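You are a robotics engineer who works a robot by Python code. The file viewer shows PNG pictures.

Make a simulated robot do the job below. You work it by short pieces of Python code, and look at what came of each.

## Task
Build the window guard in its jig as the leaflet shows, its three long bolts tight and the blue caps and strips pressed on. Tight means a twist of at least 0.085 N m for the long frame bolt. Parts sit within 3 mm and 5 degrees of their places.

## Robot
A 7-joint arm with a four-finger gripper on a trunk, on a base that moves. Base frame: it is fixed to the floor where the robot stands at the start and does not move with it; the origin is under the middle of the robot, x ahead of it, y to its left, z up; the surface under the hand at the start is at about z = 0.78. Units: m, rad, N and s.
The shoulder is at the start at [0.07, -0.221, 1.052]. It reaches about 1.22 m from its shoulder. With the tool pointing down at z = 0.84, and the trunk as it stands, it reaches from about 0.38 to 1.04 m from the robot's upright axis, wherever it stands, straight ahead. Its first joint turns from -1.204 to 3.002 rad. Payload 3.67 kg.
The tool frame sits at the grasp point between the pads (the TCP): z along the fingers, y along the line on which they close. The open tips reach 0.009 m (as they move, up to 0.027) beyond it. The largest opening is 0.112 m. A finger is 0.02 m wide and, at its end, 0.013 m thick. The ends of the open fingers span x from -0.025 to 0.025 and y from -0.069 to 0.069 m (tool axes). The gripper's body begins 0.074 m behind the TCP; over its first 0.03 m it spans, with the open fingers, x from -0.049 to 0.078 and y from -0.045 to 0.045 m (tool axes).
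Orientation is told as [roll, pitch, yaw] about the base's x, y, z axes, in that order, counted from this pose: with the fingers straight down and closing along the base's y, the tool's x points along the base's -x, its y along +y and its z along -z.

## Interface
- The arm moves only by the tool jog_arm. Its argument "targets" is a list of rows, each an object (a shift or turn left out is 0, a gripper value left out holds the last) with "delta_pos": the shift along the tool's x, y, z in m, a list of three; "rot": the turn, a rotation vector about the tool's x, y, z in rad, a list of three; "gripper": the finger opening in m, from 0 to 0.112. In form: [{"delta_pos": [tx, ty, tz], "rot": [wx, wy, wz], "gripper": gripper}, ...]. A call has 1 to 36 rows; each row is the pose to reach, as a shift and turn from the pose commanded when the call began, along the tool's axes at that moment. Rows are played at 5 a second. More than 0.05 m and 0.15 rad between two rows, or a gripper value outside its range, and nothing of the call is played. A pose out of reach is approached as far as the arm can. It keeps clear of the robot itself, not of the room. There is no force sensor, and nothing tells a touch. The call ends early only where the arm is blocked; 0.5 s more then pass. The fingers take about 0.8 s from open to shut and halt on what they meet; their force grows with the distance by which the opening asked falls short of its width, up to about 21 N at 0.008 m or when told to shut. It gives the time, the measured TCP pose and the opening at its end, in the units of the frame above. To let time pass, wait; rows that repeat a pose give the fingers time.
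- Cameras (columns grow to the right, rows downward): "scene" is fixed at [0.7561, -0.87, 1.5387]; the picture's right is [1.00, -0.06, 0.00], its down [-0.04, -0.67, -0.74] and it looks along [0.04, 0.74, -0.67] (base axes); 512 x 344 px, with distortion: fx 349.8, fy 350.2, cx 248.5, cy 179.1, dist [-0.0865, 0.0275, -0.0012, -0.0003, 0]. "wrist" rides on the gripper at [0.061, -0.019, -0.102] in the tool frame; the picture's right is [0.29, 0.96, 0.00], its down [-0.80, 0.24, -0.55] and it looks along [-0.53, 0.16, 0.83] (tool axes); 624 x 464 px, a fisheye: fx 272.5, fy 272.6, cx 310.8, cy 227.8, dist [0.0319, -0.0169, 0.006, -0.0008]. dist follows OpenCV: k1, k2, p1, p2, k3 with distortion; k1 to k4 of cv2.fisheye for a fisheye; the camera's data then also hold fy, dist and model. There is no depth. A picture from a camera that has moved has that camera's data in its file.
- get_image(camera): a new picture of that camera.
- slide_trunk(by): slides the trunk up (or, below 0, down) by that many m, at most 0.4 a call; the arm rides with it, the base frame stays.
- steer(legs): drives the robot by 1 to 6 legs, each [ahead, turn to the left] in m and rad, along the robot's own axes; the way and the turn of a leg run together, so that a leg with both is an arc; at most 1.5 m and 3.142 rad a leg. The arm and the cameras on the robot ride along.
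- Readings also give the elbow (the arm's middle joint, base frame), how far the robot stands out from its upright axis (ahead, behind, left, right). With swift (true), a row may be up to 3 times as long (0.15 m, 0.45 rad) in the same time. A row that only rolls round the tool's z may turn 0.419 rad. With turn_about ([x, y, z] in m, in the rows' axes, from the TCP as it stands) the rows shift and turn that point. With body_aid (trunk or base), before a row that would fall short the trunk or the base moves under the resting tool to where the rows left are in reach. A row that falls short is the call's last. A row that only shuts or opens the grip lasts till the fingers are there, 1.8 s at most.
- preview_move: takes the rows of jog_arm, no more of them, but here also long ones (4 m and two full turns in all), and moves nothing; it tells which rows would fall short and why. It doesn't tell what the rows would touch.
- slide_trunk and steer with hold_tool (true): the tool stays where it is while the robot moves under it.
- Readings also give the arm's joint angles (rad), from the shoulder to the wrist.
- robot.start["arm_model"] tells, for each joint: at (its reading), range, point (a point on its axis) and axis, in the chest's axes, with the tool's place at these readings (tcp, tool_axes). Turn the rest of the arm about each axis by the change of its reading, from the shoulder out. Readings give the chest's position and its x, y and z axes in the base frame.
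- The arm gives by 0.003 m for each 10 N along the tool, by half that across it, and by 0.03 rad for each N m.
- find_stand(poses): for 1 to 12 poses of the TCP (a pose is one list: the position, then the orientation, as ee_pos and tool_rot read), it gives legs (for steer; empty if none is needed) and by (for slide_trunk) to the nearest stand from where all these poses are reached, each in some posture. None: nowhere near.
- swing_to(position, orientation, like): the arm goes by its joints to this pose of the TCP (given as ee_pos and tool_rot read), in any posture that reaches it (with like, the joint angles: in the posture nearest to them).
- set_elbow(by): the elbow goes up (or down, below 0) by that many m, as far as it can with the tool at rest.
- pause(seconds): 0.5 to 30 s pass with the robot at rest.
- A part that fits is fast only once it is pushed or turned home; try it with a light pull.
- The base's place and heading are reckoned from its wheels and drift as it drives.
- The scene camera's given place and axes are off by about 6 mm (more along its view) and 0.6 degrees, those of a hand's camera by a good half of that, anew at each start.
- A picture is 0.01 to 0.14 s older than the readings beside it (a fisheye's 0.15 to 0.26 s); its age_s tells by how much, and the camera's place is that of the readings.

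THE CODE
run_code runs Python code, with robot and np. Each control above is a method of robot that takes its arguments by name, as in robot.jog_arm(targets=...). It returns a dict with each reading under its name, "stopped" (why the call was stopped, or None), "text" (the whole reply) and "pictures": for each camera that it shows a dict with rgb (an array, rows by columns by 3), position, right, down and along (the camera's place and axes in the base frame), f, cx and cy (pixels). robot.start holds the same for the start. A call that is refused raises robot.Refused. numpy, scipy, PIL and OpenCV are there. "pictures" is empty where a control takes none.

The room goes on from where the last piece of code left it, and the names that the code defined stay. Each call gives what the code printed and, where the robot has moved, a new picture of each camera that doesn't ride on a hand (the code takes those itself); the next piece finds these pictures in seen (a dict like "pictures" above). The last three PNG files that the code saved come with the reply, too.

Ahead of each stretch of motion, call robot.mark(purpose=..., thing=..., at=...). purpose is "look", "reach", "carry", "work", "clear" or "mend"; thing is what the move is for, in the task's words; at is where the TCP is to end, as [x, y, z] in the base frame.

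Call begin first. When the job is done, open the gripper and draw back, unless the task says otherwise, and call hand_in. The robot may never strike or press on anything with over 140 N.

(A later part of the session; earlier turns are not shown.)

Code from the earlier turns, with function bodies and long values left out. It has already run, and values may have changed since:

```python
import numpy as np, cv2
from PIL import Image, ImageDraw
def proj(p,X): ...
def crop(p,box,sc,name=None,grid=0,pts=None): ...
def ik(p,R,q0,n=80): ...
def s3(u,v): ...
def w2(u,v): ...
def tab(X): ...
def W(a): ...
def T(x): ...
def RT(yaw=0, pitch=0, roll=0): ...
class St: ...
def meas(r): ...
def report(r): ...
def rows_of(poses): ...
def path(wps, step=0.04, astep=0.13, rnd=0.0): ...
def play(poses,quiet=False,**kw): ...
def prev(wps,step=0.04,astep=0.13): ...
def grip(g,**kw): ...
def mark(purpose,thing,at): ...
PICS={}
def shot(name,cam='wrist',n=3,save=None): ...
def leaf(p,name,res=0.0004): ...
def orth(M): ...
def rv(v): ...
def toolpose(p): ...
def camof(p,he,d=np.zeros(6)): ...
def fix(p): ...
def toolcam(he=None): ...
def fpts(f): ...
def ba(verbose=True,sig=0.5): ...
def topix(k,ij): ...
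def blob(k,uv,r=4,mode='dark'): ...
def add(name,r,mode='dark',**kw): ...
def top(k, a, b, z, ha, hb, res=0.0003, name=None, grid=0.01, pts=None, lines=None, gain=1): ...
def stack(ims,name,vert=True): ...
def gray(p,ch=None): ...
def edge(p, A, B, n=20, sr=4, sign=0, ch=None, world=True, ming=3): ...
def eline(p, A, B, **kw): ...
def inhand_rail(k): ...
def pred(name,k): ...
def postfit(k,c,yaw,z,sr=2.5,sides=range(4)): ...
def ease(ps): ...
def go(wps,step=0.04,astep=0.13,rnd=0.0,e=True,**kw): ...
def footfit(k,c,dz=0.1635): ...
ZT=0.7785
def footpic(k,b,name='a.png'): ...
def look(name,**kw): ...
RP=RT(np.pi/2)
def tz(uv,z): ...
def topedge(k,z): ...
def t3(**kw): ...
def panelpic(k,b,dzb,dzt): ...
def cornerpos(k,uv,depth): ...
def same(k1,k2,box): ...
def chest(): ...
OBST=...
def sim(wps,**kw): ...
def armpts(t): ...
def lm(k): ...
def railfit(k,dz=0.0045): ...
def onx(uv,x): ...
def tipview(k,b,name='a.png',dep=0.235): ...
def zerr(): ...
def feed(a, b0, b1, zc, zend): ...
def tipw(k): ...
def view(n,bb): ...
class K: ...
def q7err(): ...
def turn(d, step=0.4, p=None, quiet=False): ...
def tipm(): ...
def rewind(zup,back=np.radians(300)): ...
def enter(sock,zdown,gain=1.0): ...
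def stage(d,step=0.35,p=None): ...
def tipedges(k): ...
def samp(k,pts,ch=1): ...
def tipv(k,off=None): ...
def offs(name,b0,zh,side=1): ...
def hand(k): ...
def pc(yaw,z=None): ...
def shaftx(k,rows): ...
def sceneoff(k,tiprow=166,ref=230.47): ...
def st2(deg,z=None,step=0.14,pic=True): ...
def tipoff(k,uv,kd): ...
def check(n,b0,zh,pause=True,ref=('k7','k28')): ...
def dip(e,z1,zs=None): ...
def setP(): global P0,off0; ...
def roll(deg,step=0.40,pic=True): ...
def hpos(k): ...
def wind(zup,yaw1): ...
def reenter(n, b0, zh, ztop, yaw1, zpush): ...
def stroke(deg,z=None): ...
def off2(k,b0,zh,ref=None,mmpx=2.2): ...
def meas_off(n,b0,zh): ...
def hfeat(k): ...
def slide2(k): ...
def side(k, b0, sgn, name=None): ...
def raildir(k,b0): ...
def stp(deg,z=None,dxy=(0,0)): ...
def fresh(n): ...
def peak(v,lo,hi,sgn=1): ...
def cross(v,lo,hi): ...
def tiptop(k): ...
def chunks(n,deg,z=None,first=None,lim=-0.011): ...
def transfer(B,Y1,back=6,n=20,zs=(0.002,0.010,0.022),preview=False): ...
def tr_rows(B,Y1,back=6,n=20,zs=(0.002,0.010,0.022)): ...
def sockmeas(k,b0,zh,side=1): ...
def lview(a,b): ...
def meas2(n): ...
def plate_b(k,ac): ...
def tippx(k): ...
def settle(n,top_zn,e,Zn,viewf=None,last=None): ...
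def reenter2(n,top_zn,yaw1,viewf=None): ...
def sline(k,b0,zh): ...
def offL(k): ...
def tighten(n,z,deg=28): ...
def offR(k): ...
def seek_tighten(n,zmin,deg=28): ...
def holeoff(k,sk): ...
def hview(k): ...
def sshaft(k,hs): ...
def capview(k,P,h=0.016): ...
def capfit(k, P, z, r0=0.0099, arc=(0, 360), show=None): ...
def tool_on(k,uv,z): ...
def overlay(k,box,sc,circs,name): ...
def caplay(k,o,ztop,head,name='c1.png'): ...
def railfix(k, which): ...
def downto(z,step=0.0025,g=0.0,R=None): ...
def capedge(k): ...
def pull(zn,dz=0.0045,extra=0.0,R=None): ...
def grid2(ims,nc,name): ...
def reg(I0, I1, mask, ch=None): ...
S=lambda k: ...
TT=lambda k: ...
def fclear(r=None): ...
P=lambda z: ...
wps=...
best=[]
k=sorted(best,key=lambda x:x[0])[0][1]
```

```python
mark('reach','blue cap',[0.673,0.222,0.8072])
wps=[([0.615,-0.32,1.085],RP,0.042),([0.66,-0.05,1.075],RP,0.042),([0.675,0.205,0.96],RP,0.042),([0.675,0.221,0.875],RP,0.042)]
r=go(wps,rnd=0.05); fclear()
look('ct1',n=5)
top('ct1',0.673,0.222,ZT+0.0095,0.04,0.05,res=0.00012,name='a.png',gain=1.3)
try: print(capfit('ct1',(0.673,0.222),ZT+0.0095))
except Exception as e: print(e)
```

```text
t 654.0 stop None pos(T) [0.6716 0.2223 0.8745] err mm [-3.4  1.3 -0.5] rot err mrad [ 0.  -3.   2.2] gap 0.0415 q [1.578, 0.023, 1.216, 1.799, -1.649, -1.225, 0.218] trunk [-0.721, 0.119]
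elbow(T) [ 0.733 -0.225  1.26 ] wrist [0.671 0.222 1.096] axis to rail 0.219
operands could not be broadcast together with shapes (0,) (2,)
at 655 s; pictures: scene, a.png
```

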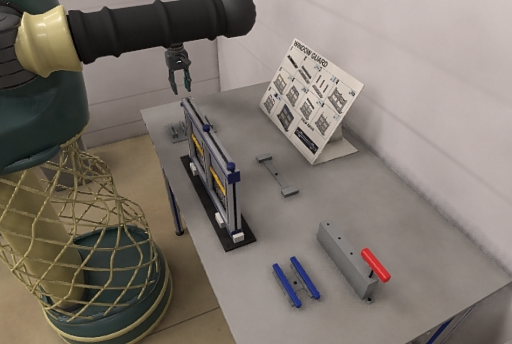

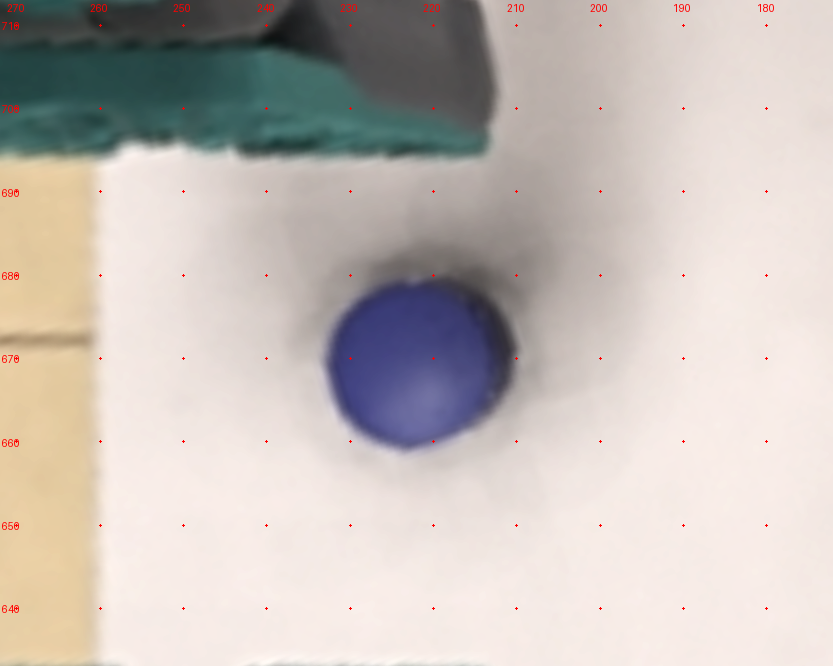

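```python
c=capfit('ct1',(0.6693,0.2228),ZT+0.0095); print(c)
a,b=c[0][0]+0.0025,c[0][1]-0.0010
r=go([([a,b,0.83],RP,0.036),([a,b,0.8072],RP,0.034)])
r=grip(0.0)
look('ct2',n=5); print(capedge('ct2'))
grid2([crop(PICS[k],(265,125,365,235),7) for k in ['cs2','ct2']],2,'a.png')
```

```text
(array([0.6692, 0.2227, 0.0102]), 35, np.float64(7.882353213237712e-05))
t 656.1 stop None pos(T) [0.6693 0.2225 0.8082] err mm [-2.4  0.8  1. ] rot err mrad [-1.  -0.   3.2] gap 0.0336 q [1.494, 0.003, 1.155, 1.747, -1.73, -1.176, 0.218] trunk [-0.721, 0.119]
t 656.9 stop None pos(T) [0.6695 0.2225 0.808 ] err mm [-2.2  0.8  0.8] rot err mrad [-1.  -0.   3.2] gap 0.0172 q [1.494, 0.003, 1.155, 1.747, -1.73, -1.176, 0.218] trunk [-0.721, 0.119]
213.1
at 657 s; pictures: scene, a.png
```

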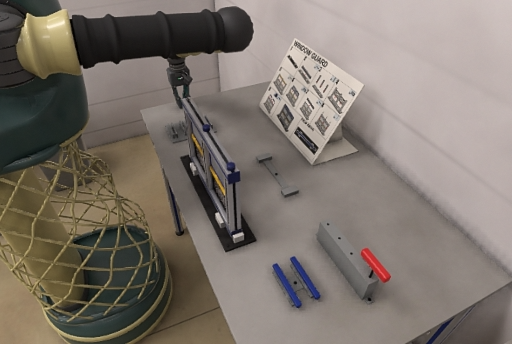

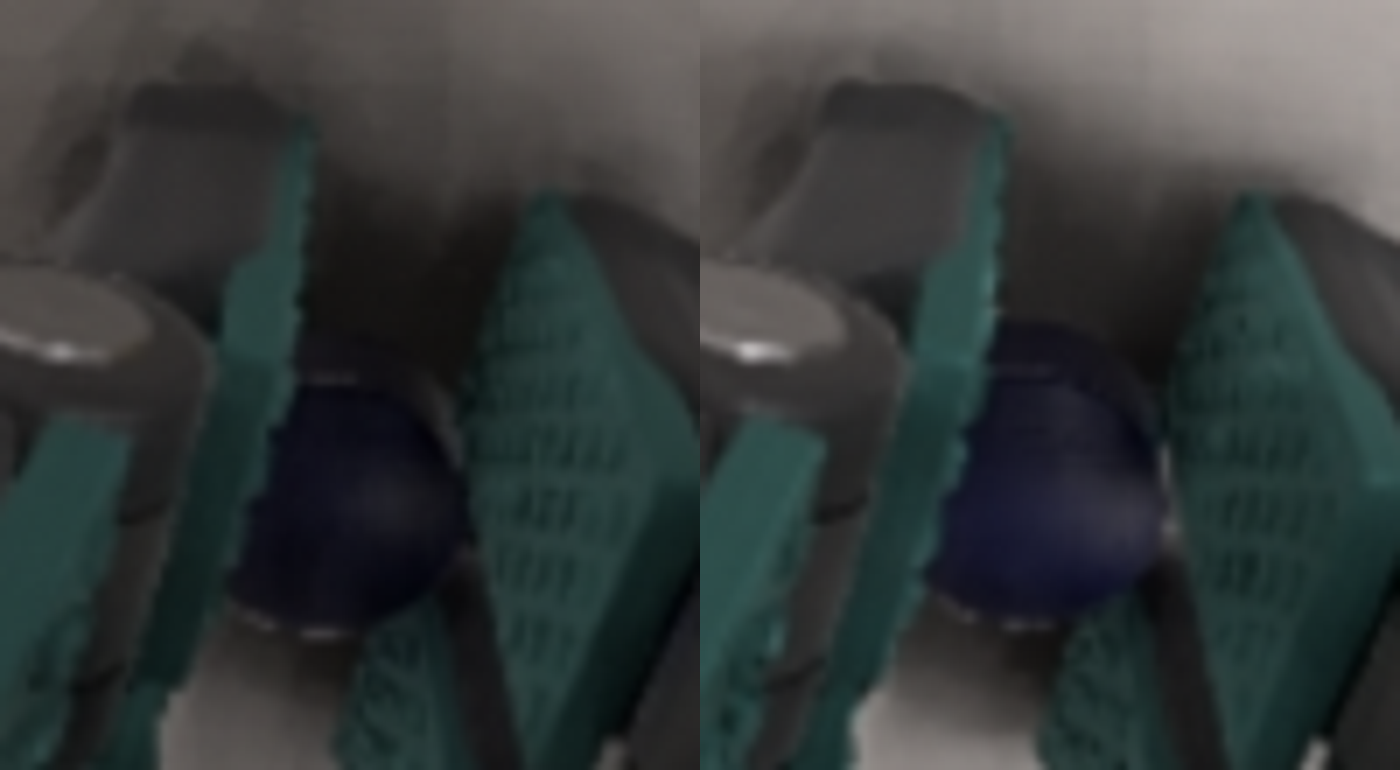

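```python
mark('carry','blue cap',[0.6085,-0.1638,1.046])
wps=[([a,b,0.87],RP,0.0),([0.625,-0.02,1.085],RP,0.0),([0.6085,-0.1638,1.088],RP,0.0),([0.6085,-0.1638,1.08],RP,0.0)]
r=go(wps,rnd=0.04); K.p=np.array([0.6085,-0.1638,1.08])
look('ct3',n=5); print(capedge('ct3'),St.last['finger_gap'])
grid2([top('cs3',0.607,-0.3335,1.0225,0.02,0.03,res=0.00007,grid=0.005,gain=1.3,pts=[(0.6068,-0.3335)]),top('ct3',0.607,-0.1632,1.0225,0.02,0.03,res=0.00007,grid=0.005,gain=1.3,pts=[(0.6068,-0.1632)])],1,'a.png')
```

```text
t 661.3 stop None pos(T) [ 0.607  -0.1611  1.079 ] err mm [-1.5  2.7 -1. ] rot err mrad [-1.  -0.   3.2] gap 0.0172 q [1.894, 0.901, 1.306, 2.461, -1.452, -1.412, -0.049] trunk [-0.721, 0.119]
213.71 0.0172
at 662 s; pictures: scene, a.png
```

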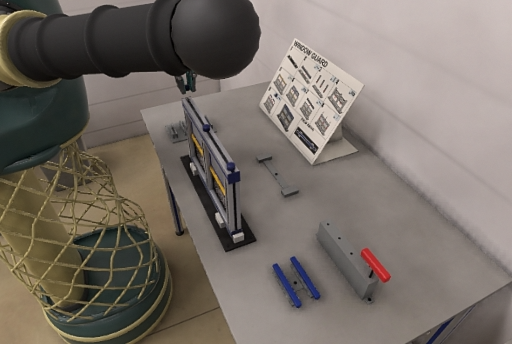

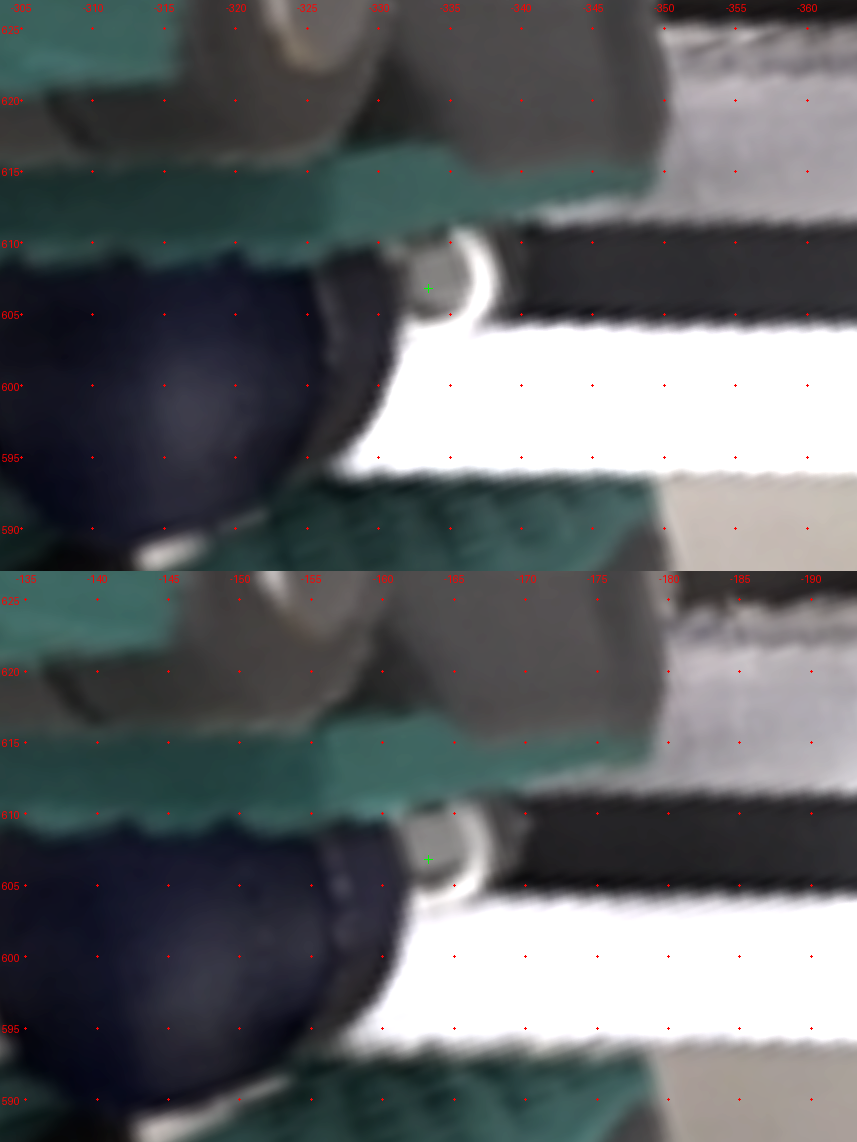

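```python
P=lambda z:W([0.6085,-0.1632,z])
r=play([[P(z),RP,0.0] for z in (1.070,1.061,1.055,1.051,1.048,1.0455)]); K.p=np.array([0.6085,-0.1632,1.0455])
look('ct4',n=5); print(capedge('ct4'))
grid2([crop(PICS[k],(265,125,365,235),7) for k in ['cs4','ct4']],2,'a.png')
```

```text
t 663.3 stop None pos(T) [ 0.6076 -0.1618  1.047 ] err mm [-0.9  1.4  1.5] rot err mrad [1.  2.  2.2] gap 0.0172 q [1.834, 0.894, 1.271, 2.463, -1.538, -1.386, -0.033] trunk [-0.721, 0.119]
214.21
at 664 s; pictures: scene, a.png
```

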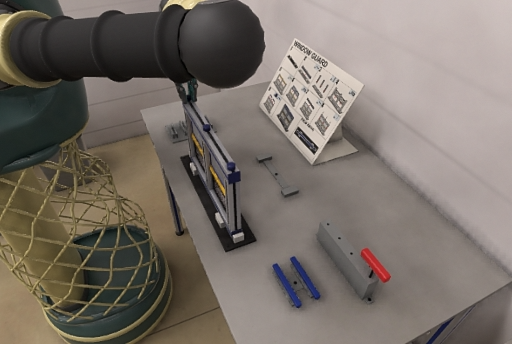

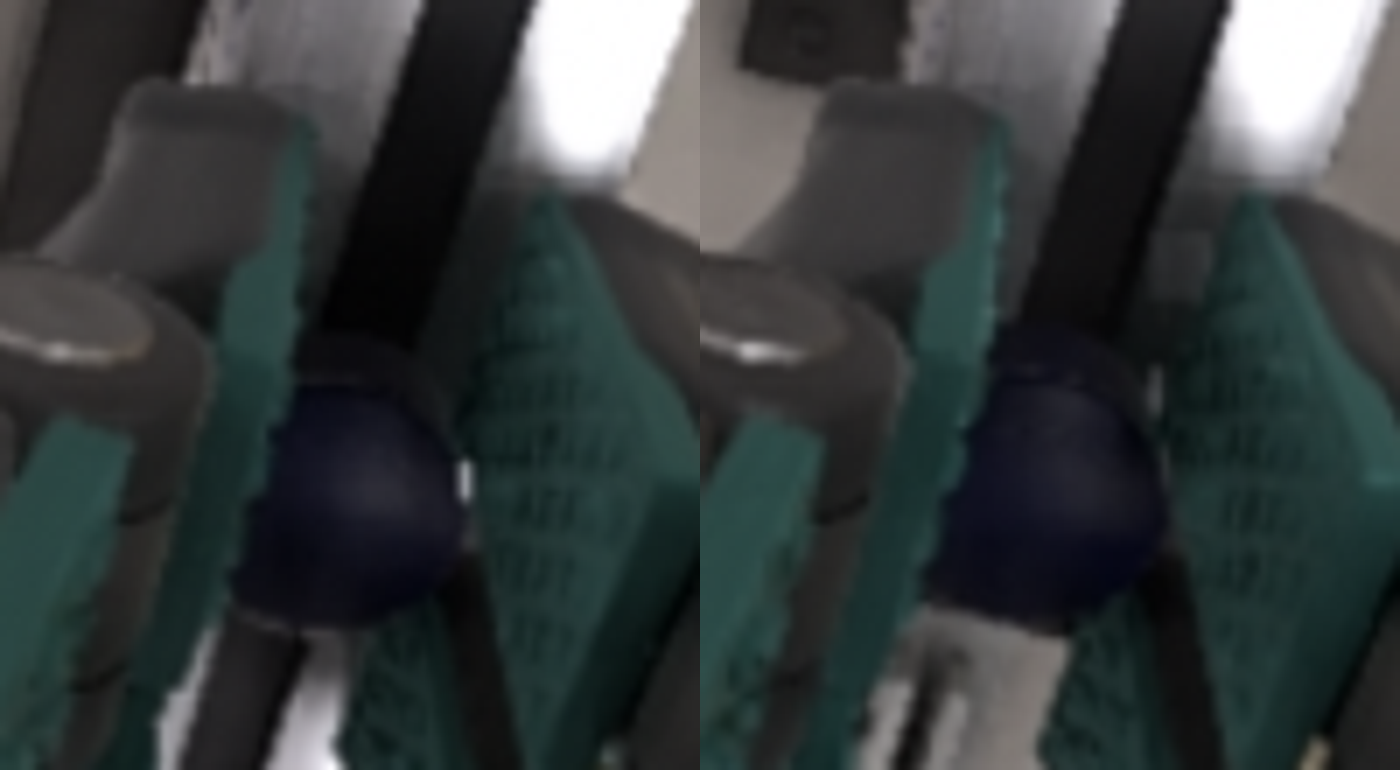

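```python
mark('work','blue cap',[0.6085,-0.1632,1.045])
r=play([[P(z),RP,0.0] for z in (1.042,1.039,1.0365)])
print(r['ee_pos'])
mark('clear','blue cap',[0.6085,-0.1632,1.063])
if meas(r)[0][2]<1.0458:
    r=play([[P(1.0435),RP,0.0],[P(1.0435),RP,0.026],[P(1.053),RP,0.036],[W([0.6085,-0.1640,1.063]),RP,0.036]]); K.p=np.array([0.6085,-0.164,1.063])
    look('ct6',n=5); shot('sct6','scene',n=8)
    print(capfit('ct6',(0.607,-0.1632),1.0275))
    grid2([top('cr2',0.607,-0.5036,1.0168,0.02,0.03,res=0.00007,grid=0.005,gain=1.5),top('ct6',0.607,-0.1632,1.0168,0.02,0.03,res=0.00007,grid=0.005,gain=1.5)],1,'a.png')
```

```text
t 664.6 stop None pos(T) [ 0.6063 -0.1627  1.0446] err mm [-2.2  0.5  8.1] rot err mrad [-4.  -2.   1.2] gap 0.0172 q [1.834, 0.894, 1.264, 2.463, -1.545, -1.384, -0.03] trunk [-0.721, 0.119]
[0.6245, 0.0638, 1.0446]
t 665.9 stop None pos(T) [ 0.6076 -0.1635  1.0625] err mm [-0.9  0.5 -0.5] rot err mrad [2.  0.  0.2] gap 0.0357 q [1.871, 0.901, 1.276, 2.464, -1.497, -1.393, -0.044] trunk [-0.721, 0.119]
(array([ 0.6061, -0.16  ,  0.0087]), 30, np.float64(0.0010292125578631602))
at 666 s; pictures: scene, a.png
```

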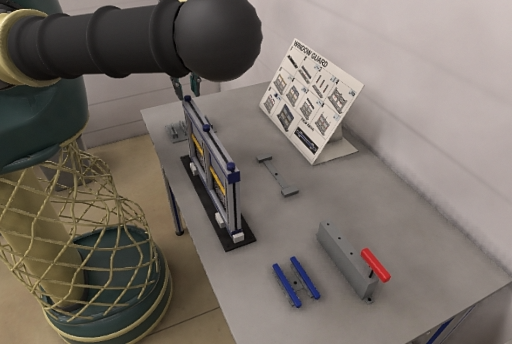

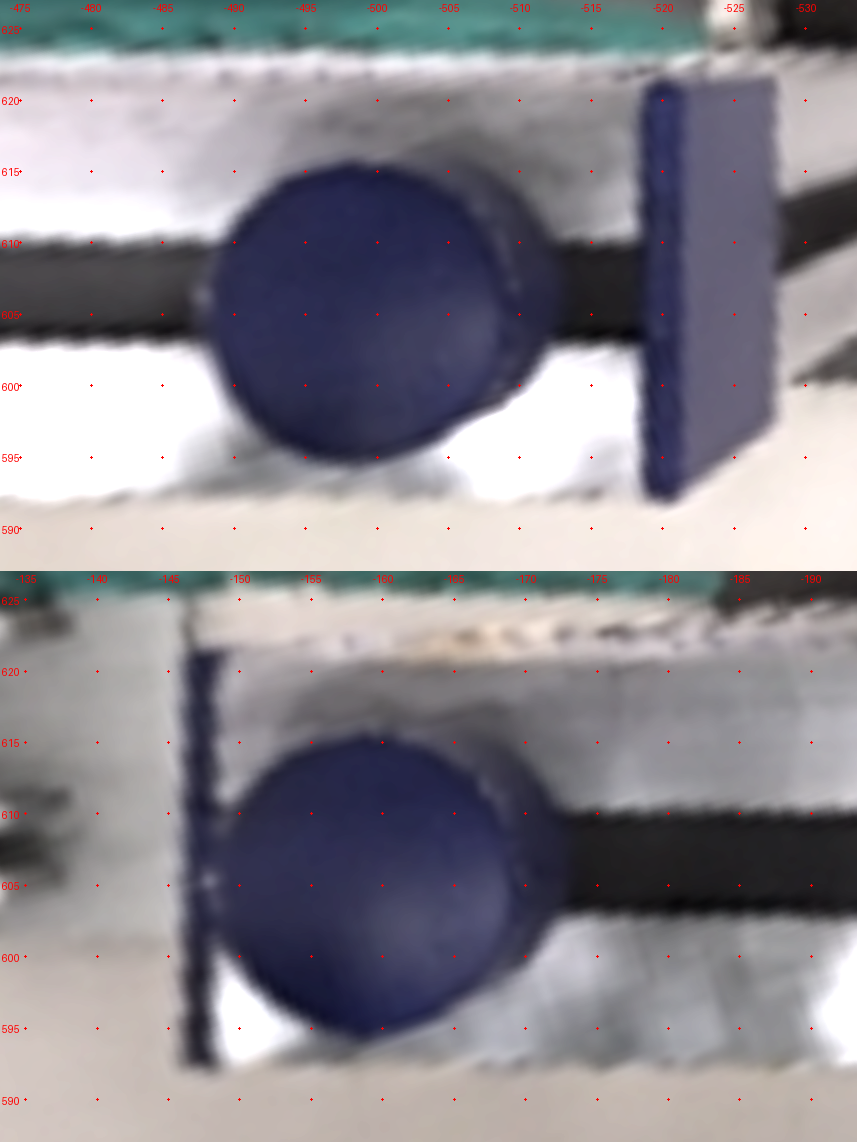

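```python
best=[]
Pt=np.array([0.685,-0.704,0.80])
for k,p in PICS.items():
    if p['rgb'].shape[0]!=464: continue
    C=T(np.array(p['position'])); d=np.linalg.norm(C-Pt); uv=proj(p,np.array([W(Pt)]))[0]
    if d<0.4 and 40<uv[0]<580 and 20<uv[1]<290: best.append((round(d,3),k,np.round(uv),np.round(C,3)))
best.sort(key=lambda x:x[0])
for x in best[:25]: print(x)
shot('sst0','scene',n=8)
crop(PICS['sst0'],(262,248,332,315),14,'a.png')
grid2([top(x[1],0.685,-0.704,0.80,0.06,0.09,res=0.00025,grid=0.02) for x in best[:16:3]],2,'b.png')
```

```text
(np.float64(0.252), 'z2', array([559., 216.]), array([ 0.904, -0.765,  0.909]))
(np.float64(0.285), 'z1', array([530., 181.]), array([ 0.915, -0.758,  0.958]))
(np.float64(0.287), 'kh10', array([411., 272.]), array([ 0.836, -0.853,  0.993]))
(np.float64(0.301), 'k2', array([406., 262.]), array([ 0.837, -0.852,  1.013]))
(np.float64(0.302), 'k3', array([405., 263.]), array([ 0.836, -0.854,  1.013]))
(np.float64(0.327), 'k1', array([399., 244.]), array([ 0.838, -0.853,  1.047]))
(np.float64(0.331), 'kh9', array([397., 235.]), array([ 0.836, -0.85 ,  1.057]))
(np.float64(0.335), 'kh4', array([395., 235.]), array([ 0.835, -0.849,  1.062]))
(np.float64(0.336), 'kh6', array([395., 234.]), array([ 0.836, -0.852,  1.062]))
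(np.float64(0.337), 'kh8', array([394., 232.]), array([ 0.835, -0.851,  1.064]))
(np.float64(0.338), 'kh7', array([397., 233.]), array([ 0.839, -0.85 ,  1.063]))
(np.float64(0.341), 'kh2', array([395., 234.]), array([ 0.837, -0.854,  1.066]))
(np.float64(0.341), 'kh3', array([395., 234.]), array([ 0.836, -0.853,  1.066]))
(np.float64(0.345), 'kh5', array([394., 228.]), array([ 0.837, -0.85 ,  1.073]))
(np.float64(0.351), 'c1', array([427., 121.]), array([ 0.835, -0.718,  1.116]))
(np.float64(0.351), 'c2', array([426., 122.]), array([ 0.836, -0.718,  1.117]))
(np.float64(0.353), 'b3', array([442.,  84.]), array([ 0.836, -0.669,  1.118]))
(np.float64(0.354), 'b2', array([442.,  85.]), array([ 0.836, -0.669,  1.118]))
(np.float64(0.356), 'kh1', array([389., 225.]), array([ 0.834, -0.853,  1.087]))
(np.float64(0.357), 'd1', array([410., 159.]), array([ 0.837, -0.77 ,  1.116]))
(np.float64(0.365), 'm6', array([134., 153.]), array([ 0.547, -0.52 ,  1.083]))
(np.float64(0.379), 'b1', array([434.,  84.]), array([ 0.838, -0.669,  1.145]))
at 666 s; pictures: a.png, b.png
```

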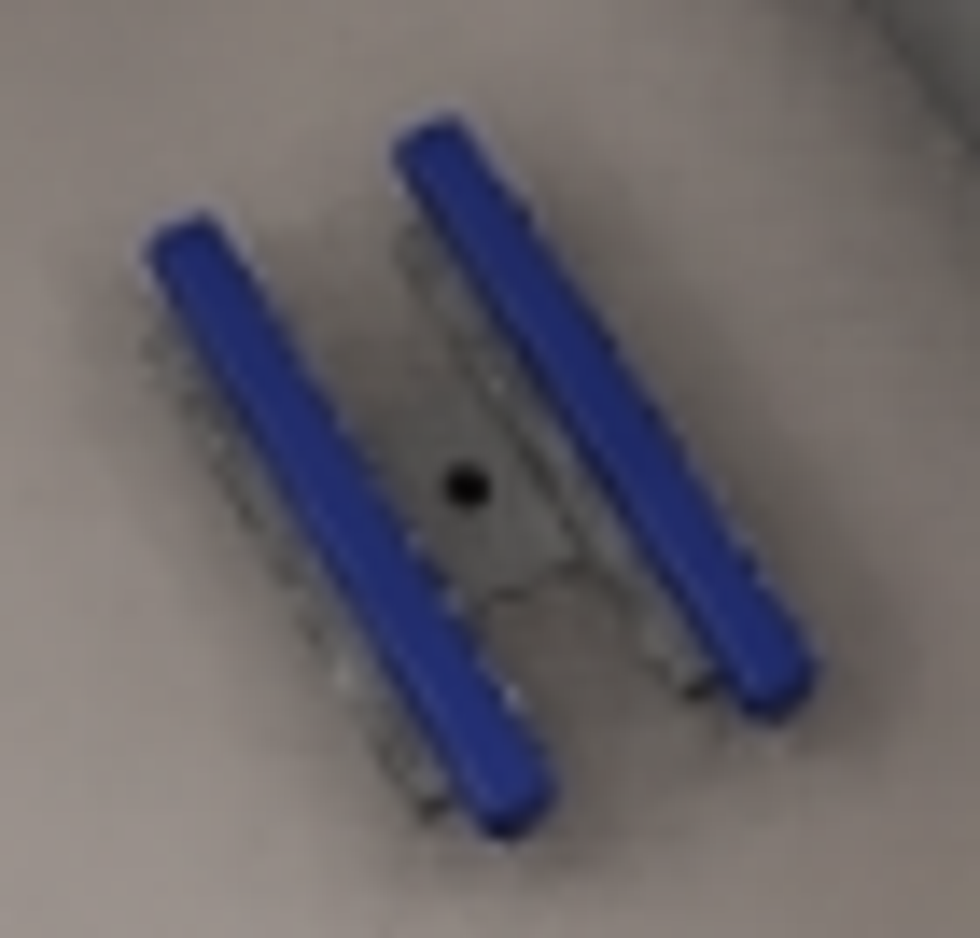

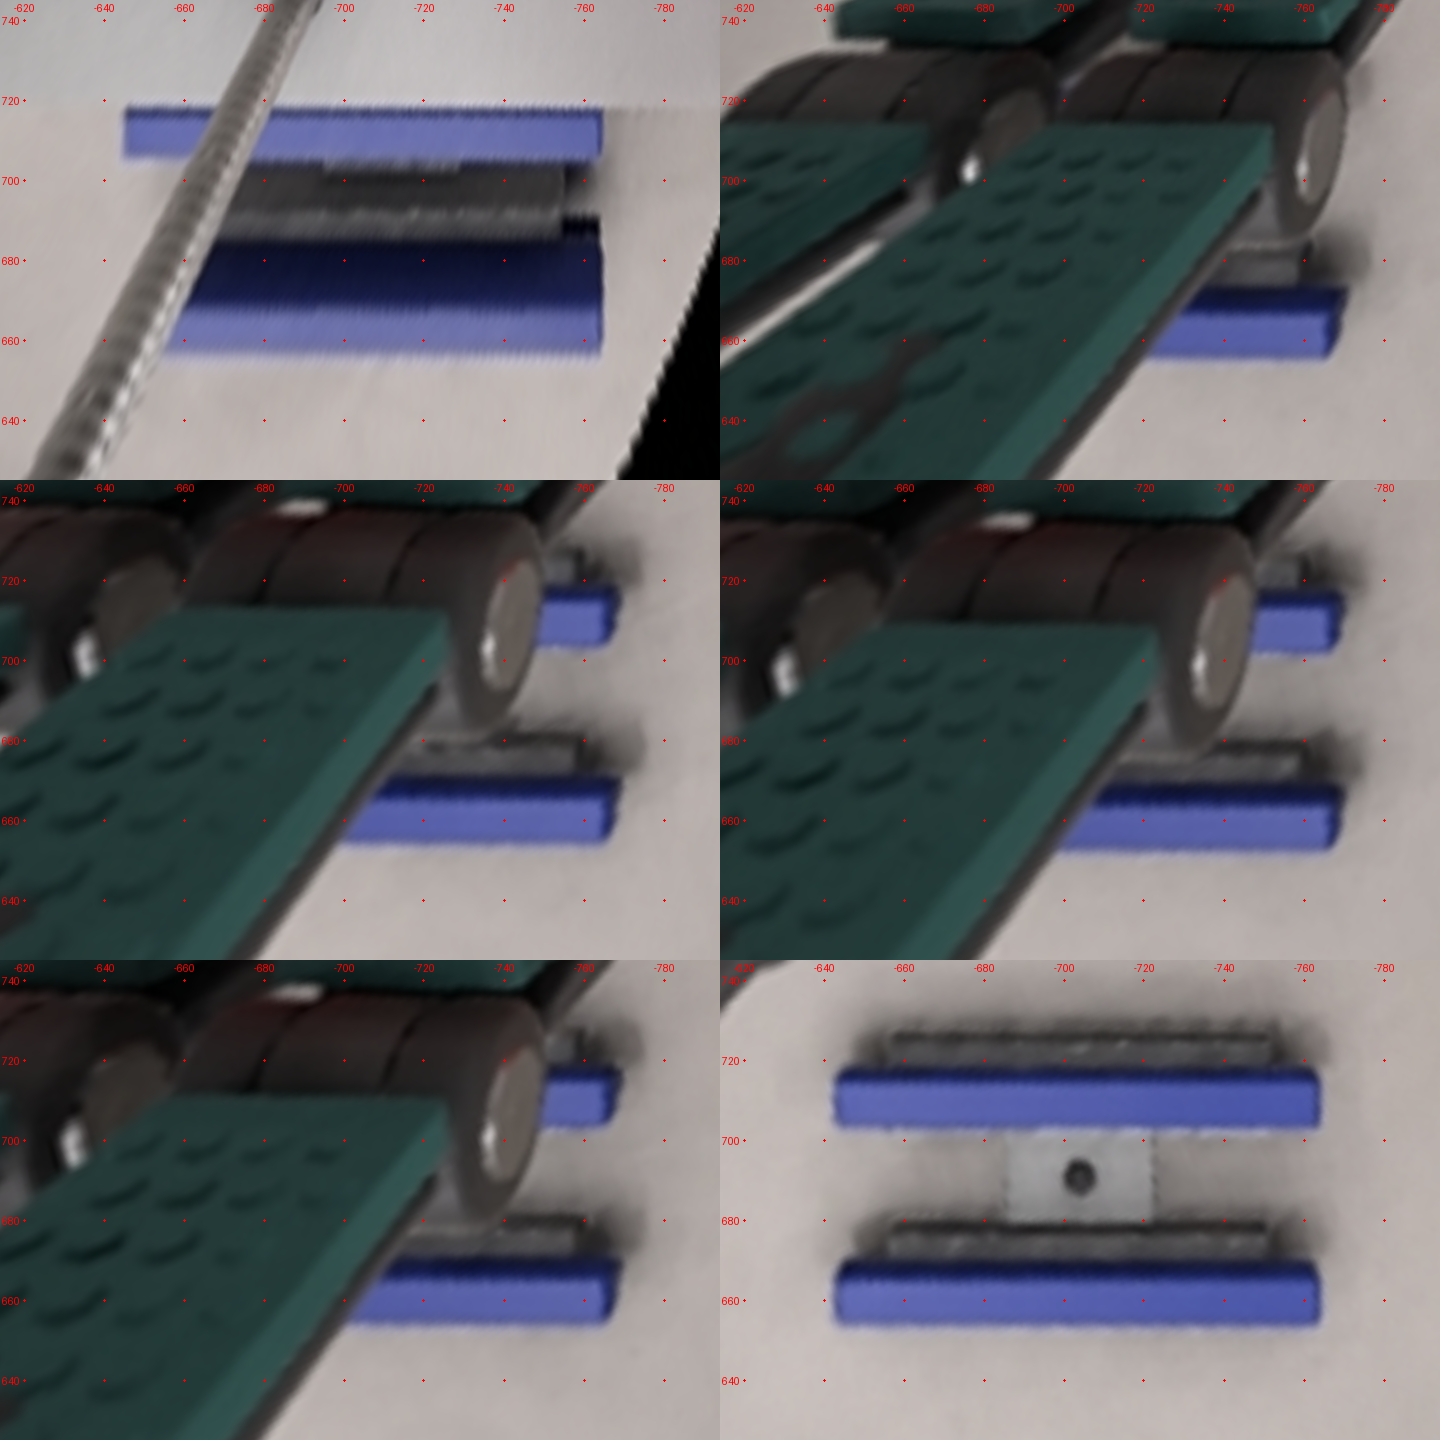

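```python
OBST['capL']=(0.607,-0.1632,1.030,0.01)
wps=[([0.612,-0.18,1.088],RP,0.036),([0.68,-0.57,1.08],RP,0.036),([0.711,-0.695,0.97],RP,0.036),([0.711,-0.705,0.885],RP,0.036)]
sim(wps+[([0.711,-0.705,0.817],RP,0.036)]); prev(wps+[([0.711,-0.705,0.817],RP,0.036)])
mark('reach','blue strip',[0.709,-0.704,0.818])
r=go(wps,rnd=0.05)
look('su1',n=5)
Image.fromarray(np.clip(PICS['su1']['rgb'],0,255).astype(np.uint8)).resize((1248,928),Image.LANCZOS).save('a.png')
top('su1',0.685,-0.704,0.7985,0.05,0.08,res=0.00012,grid=0.01,name='b.png',gain=1.3)
```

```text
q [ 1.691   1.4886  0.9718  1.7019 -1.6278 -1.0949 -1.3464] elbow [ 0.2879 -0.764   1.2603] forearm clearance {'r0': np.float64(0.145), 'r1': np.float64(0.173), 'r2': np.float64(0.201), 'r3': np.float64(0.229), 'r4': np.float64(0.234), 'r5': np.float64(0.235), 'r6': np.float64(0.235), 'r7': np.float64(0.235), 'r8': np.float64(0.236), 'r9': np.float64(0.236), 'r10': np.float64(0.237), 'r11': np.float64(0.237), 'r12': np.float64(0.238), 'capR': np.float64(0.153), 'capM': np.float64(0.222), 'capL': np.float64(0.225)}
every row is in reach
t 671.2 stop None pos(T) [ 0.7088 -0.7048  0.8853] err mm [-2.2  0.2  0.3] rot err mrad [2.  1.  0.2] gap 0.0357 q [1.868, 1.55, 0.956, 1.789, -1.648, -1.264, -1.321] trunk [-0.721, 0.119]
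at 672 s; pictures: scene, a.png, b.png
```

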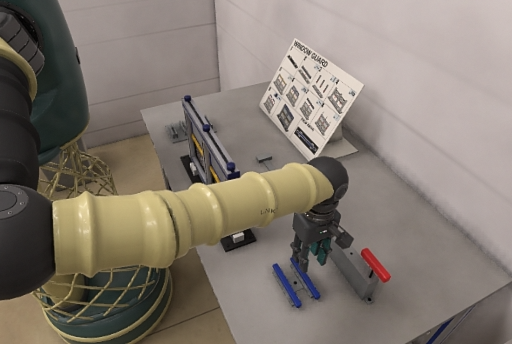

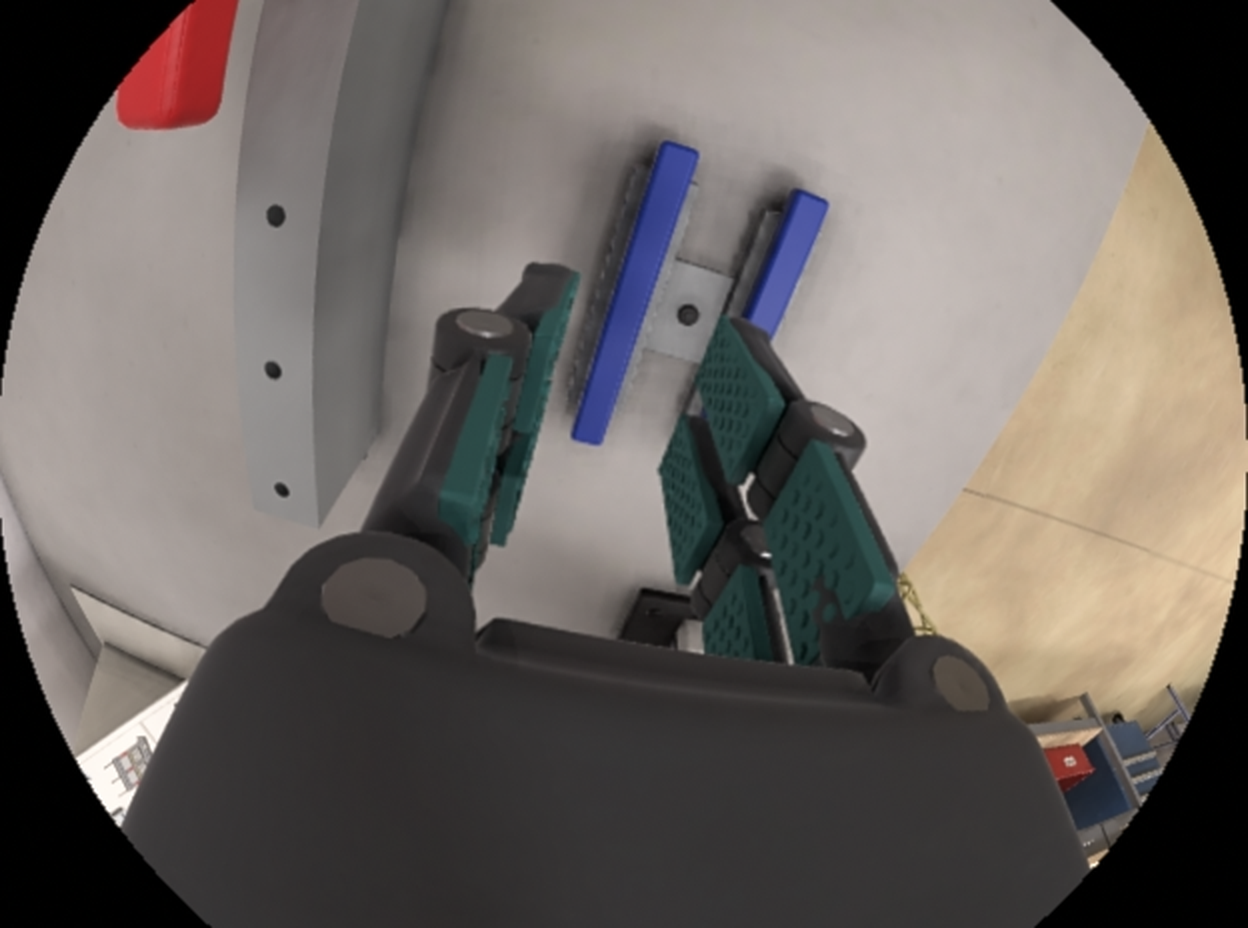

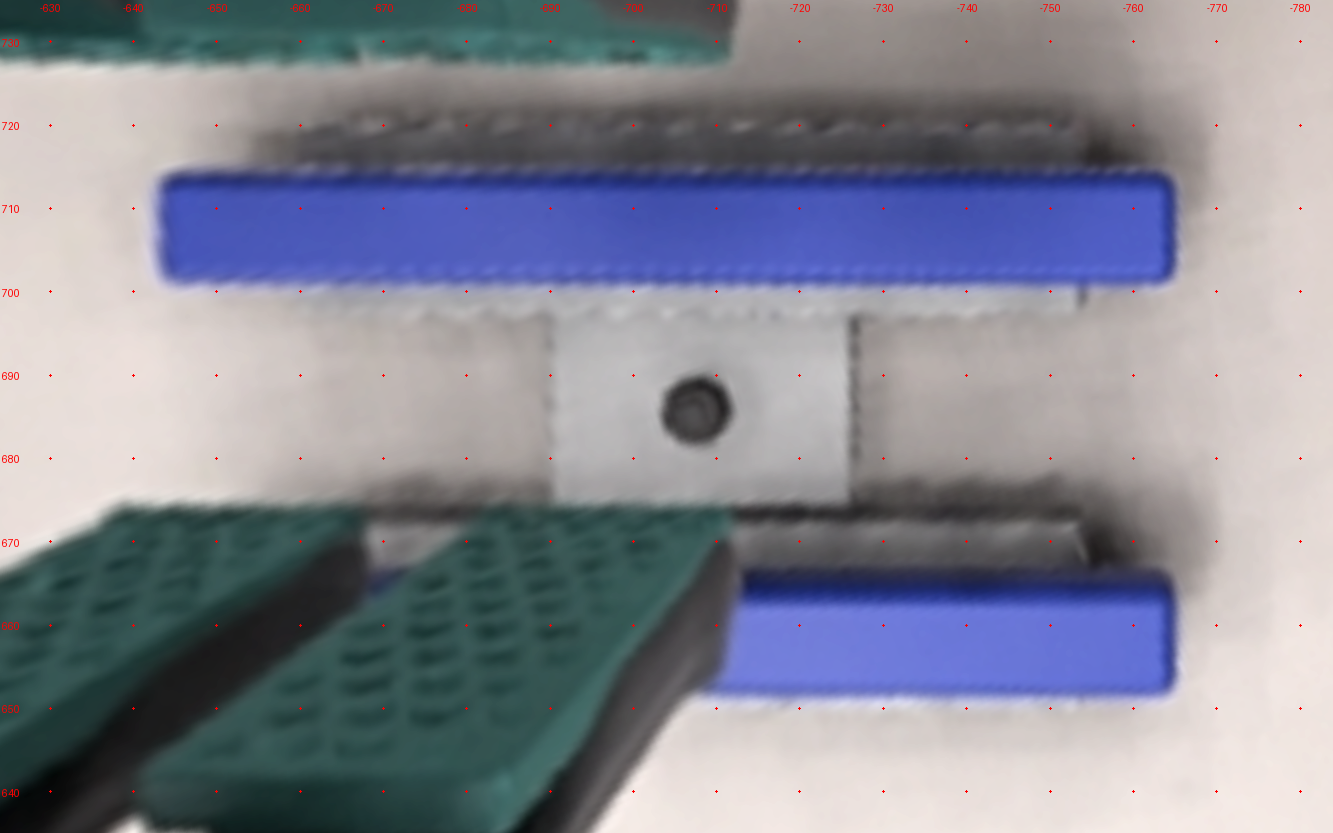

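```python
r=go([([0.7097,-0.7052,0.84],RP,0.030),([0.7097,-0.7052,0.8177],RP,0.028)])
r=grip(0.0)
look('su2',n=5)
Image.fromarray(np.clip(PICS['su2']['rgb'],0,255).astype(np.uint8)).resize((1248,928),Image.LANCZOS).save('a.png')
top('su2',0.7075,-0.704,0.7985,0.025,0.08,res=0.00012,grid=0.01,name='b.png',gain=1.3)
```

```text
t 674.0 stop None pos(T) [ 0.7072 -0.7039  0.8186] err mm [-2.5  1.3  0.9] rot err mrad [2.  3.  0.2] gap 0.028 q [1.798, 1.492, 0.873, 1.73, -1.639, -1.108, -1.323] trunk [-0.721, 0.119]
t 675.1 stop None pos(T) [ 0.7072 -0.7038  0.8188] err mm [-2.5  1.4  1.1] rot err mrad [2.  3.  2.2] gap 0.0141 q [1.796, 1.492, 0.871, 1.721, -1.63, -1.103, -1.333] trunk [-0.72, 0.12]
at 676 s; pictures: scene, a.png, b.png
```

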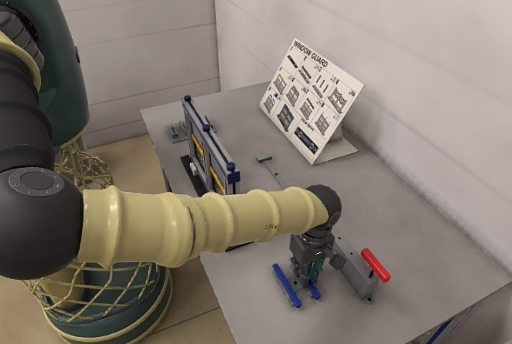

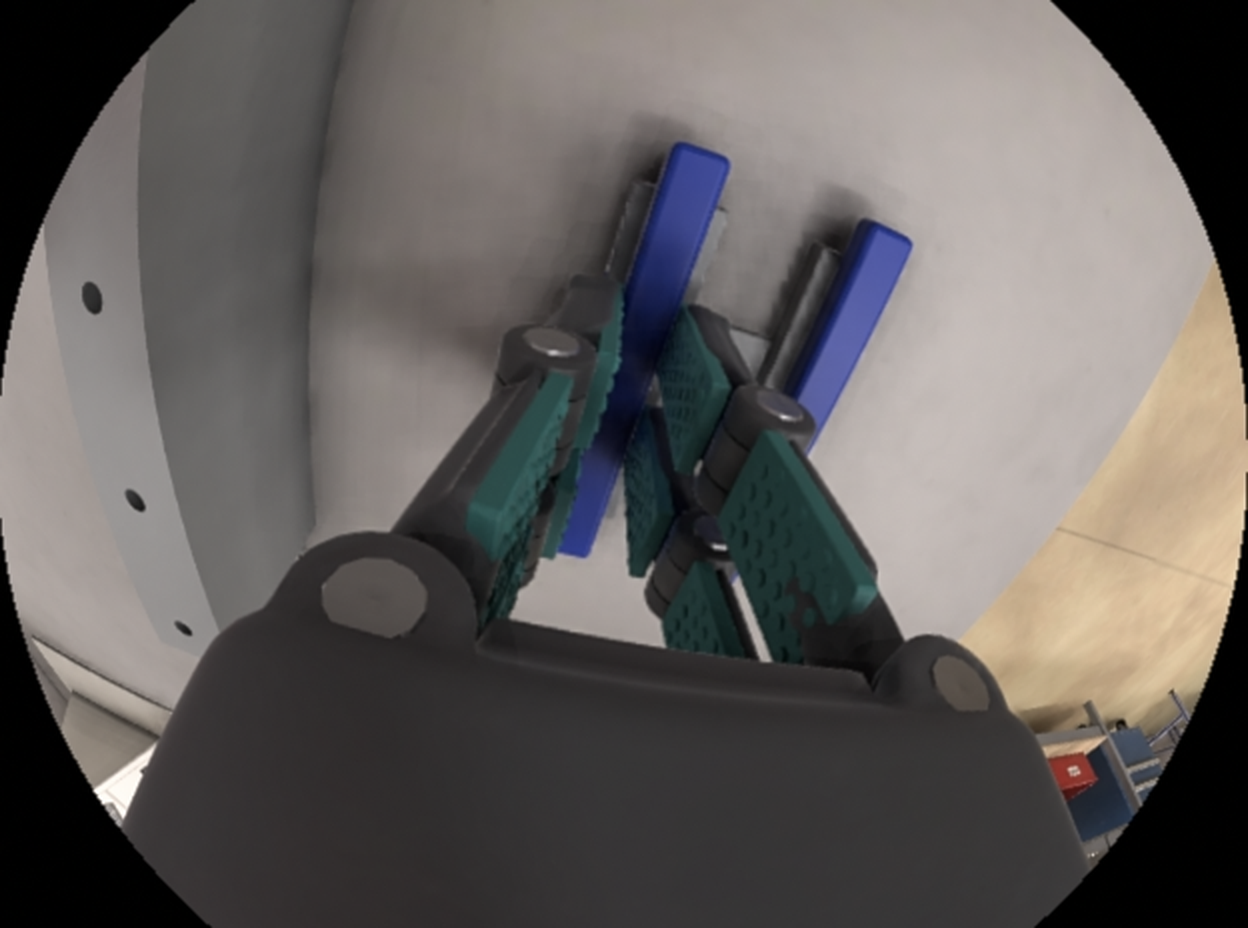

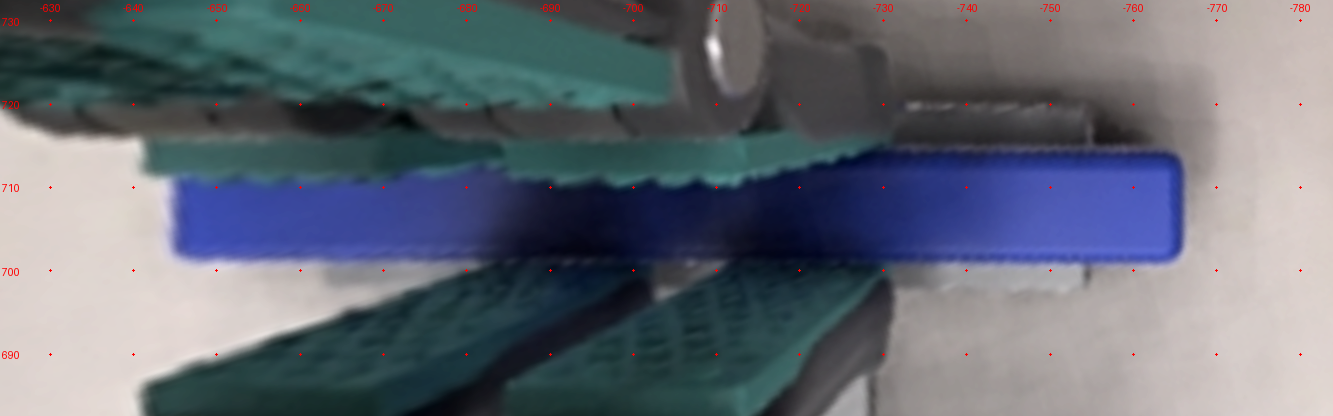

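```python
mark('carry','blue strip',[0.6085,-0.2478,1.047])
wps=[([0.7097,-0.7052,0.835],RP,0.0),([0.7097,-0.7052,0.88],RP,0.0),([0.66,-0.63,1.095],RP,0.0),([0.6085,-0.27,1.098],RP,0.0),([0.6085,-0.2478,1.085],RP,0.0),([0.6085,-0.2478,1.066],RP,0.0)]
r=go(wps,rnd=0.03); K.p=np.array([0.6085,-0.2478,1.066])
look('su3',n=5); shot('ssu3','scene',n=8)
t,R=toolpose(PICS['su3']); zt=T(t)[2]-(0.8188-0.799); print(zt)
Image.fromarray(np.clip(PICS['su3']['rgb'],0,255).astype(np.uint8)).resize((1248,928),Image.LANCZOS).save('a.png')
grid2([top('su3',0.607,-0.26,z,0.022,0.095,res=0.00013,grid=0.01,gain=1.3) for z in (zt,1.0168)],1,'b.png')
```

```text
t 680.5 stop None pos(T) [ 0.606  -0.2469  1.0653] err mm [-2.5  0.9 -0.7] rot err mrad [-0.   1.   1.2] gap 0.0141 q [1.99, 1.107, 1.15, 2.485, -1.491, -1.4, -0.239] trunk [-0.72, 0.12]
1.0463206837578687
at 681 s; pictures: scene, a.png, b.png
```

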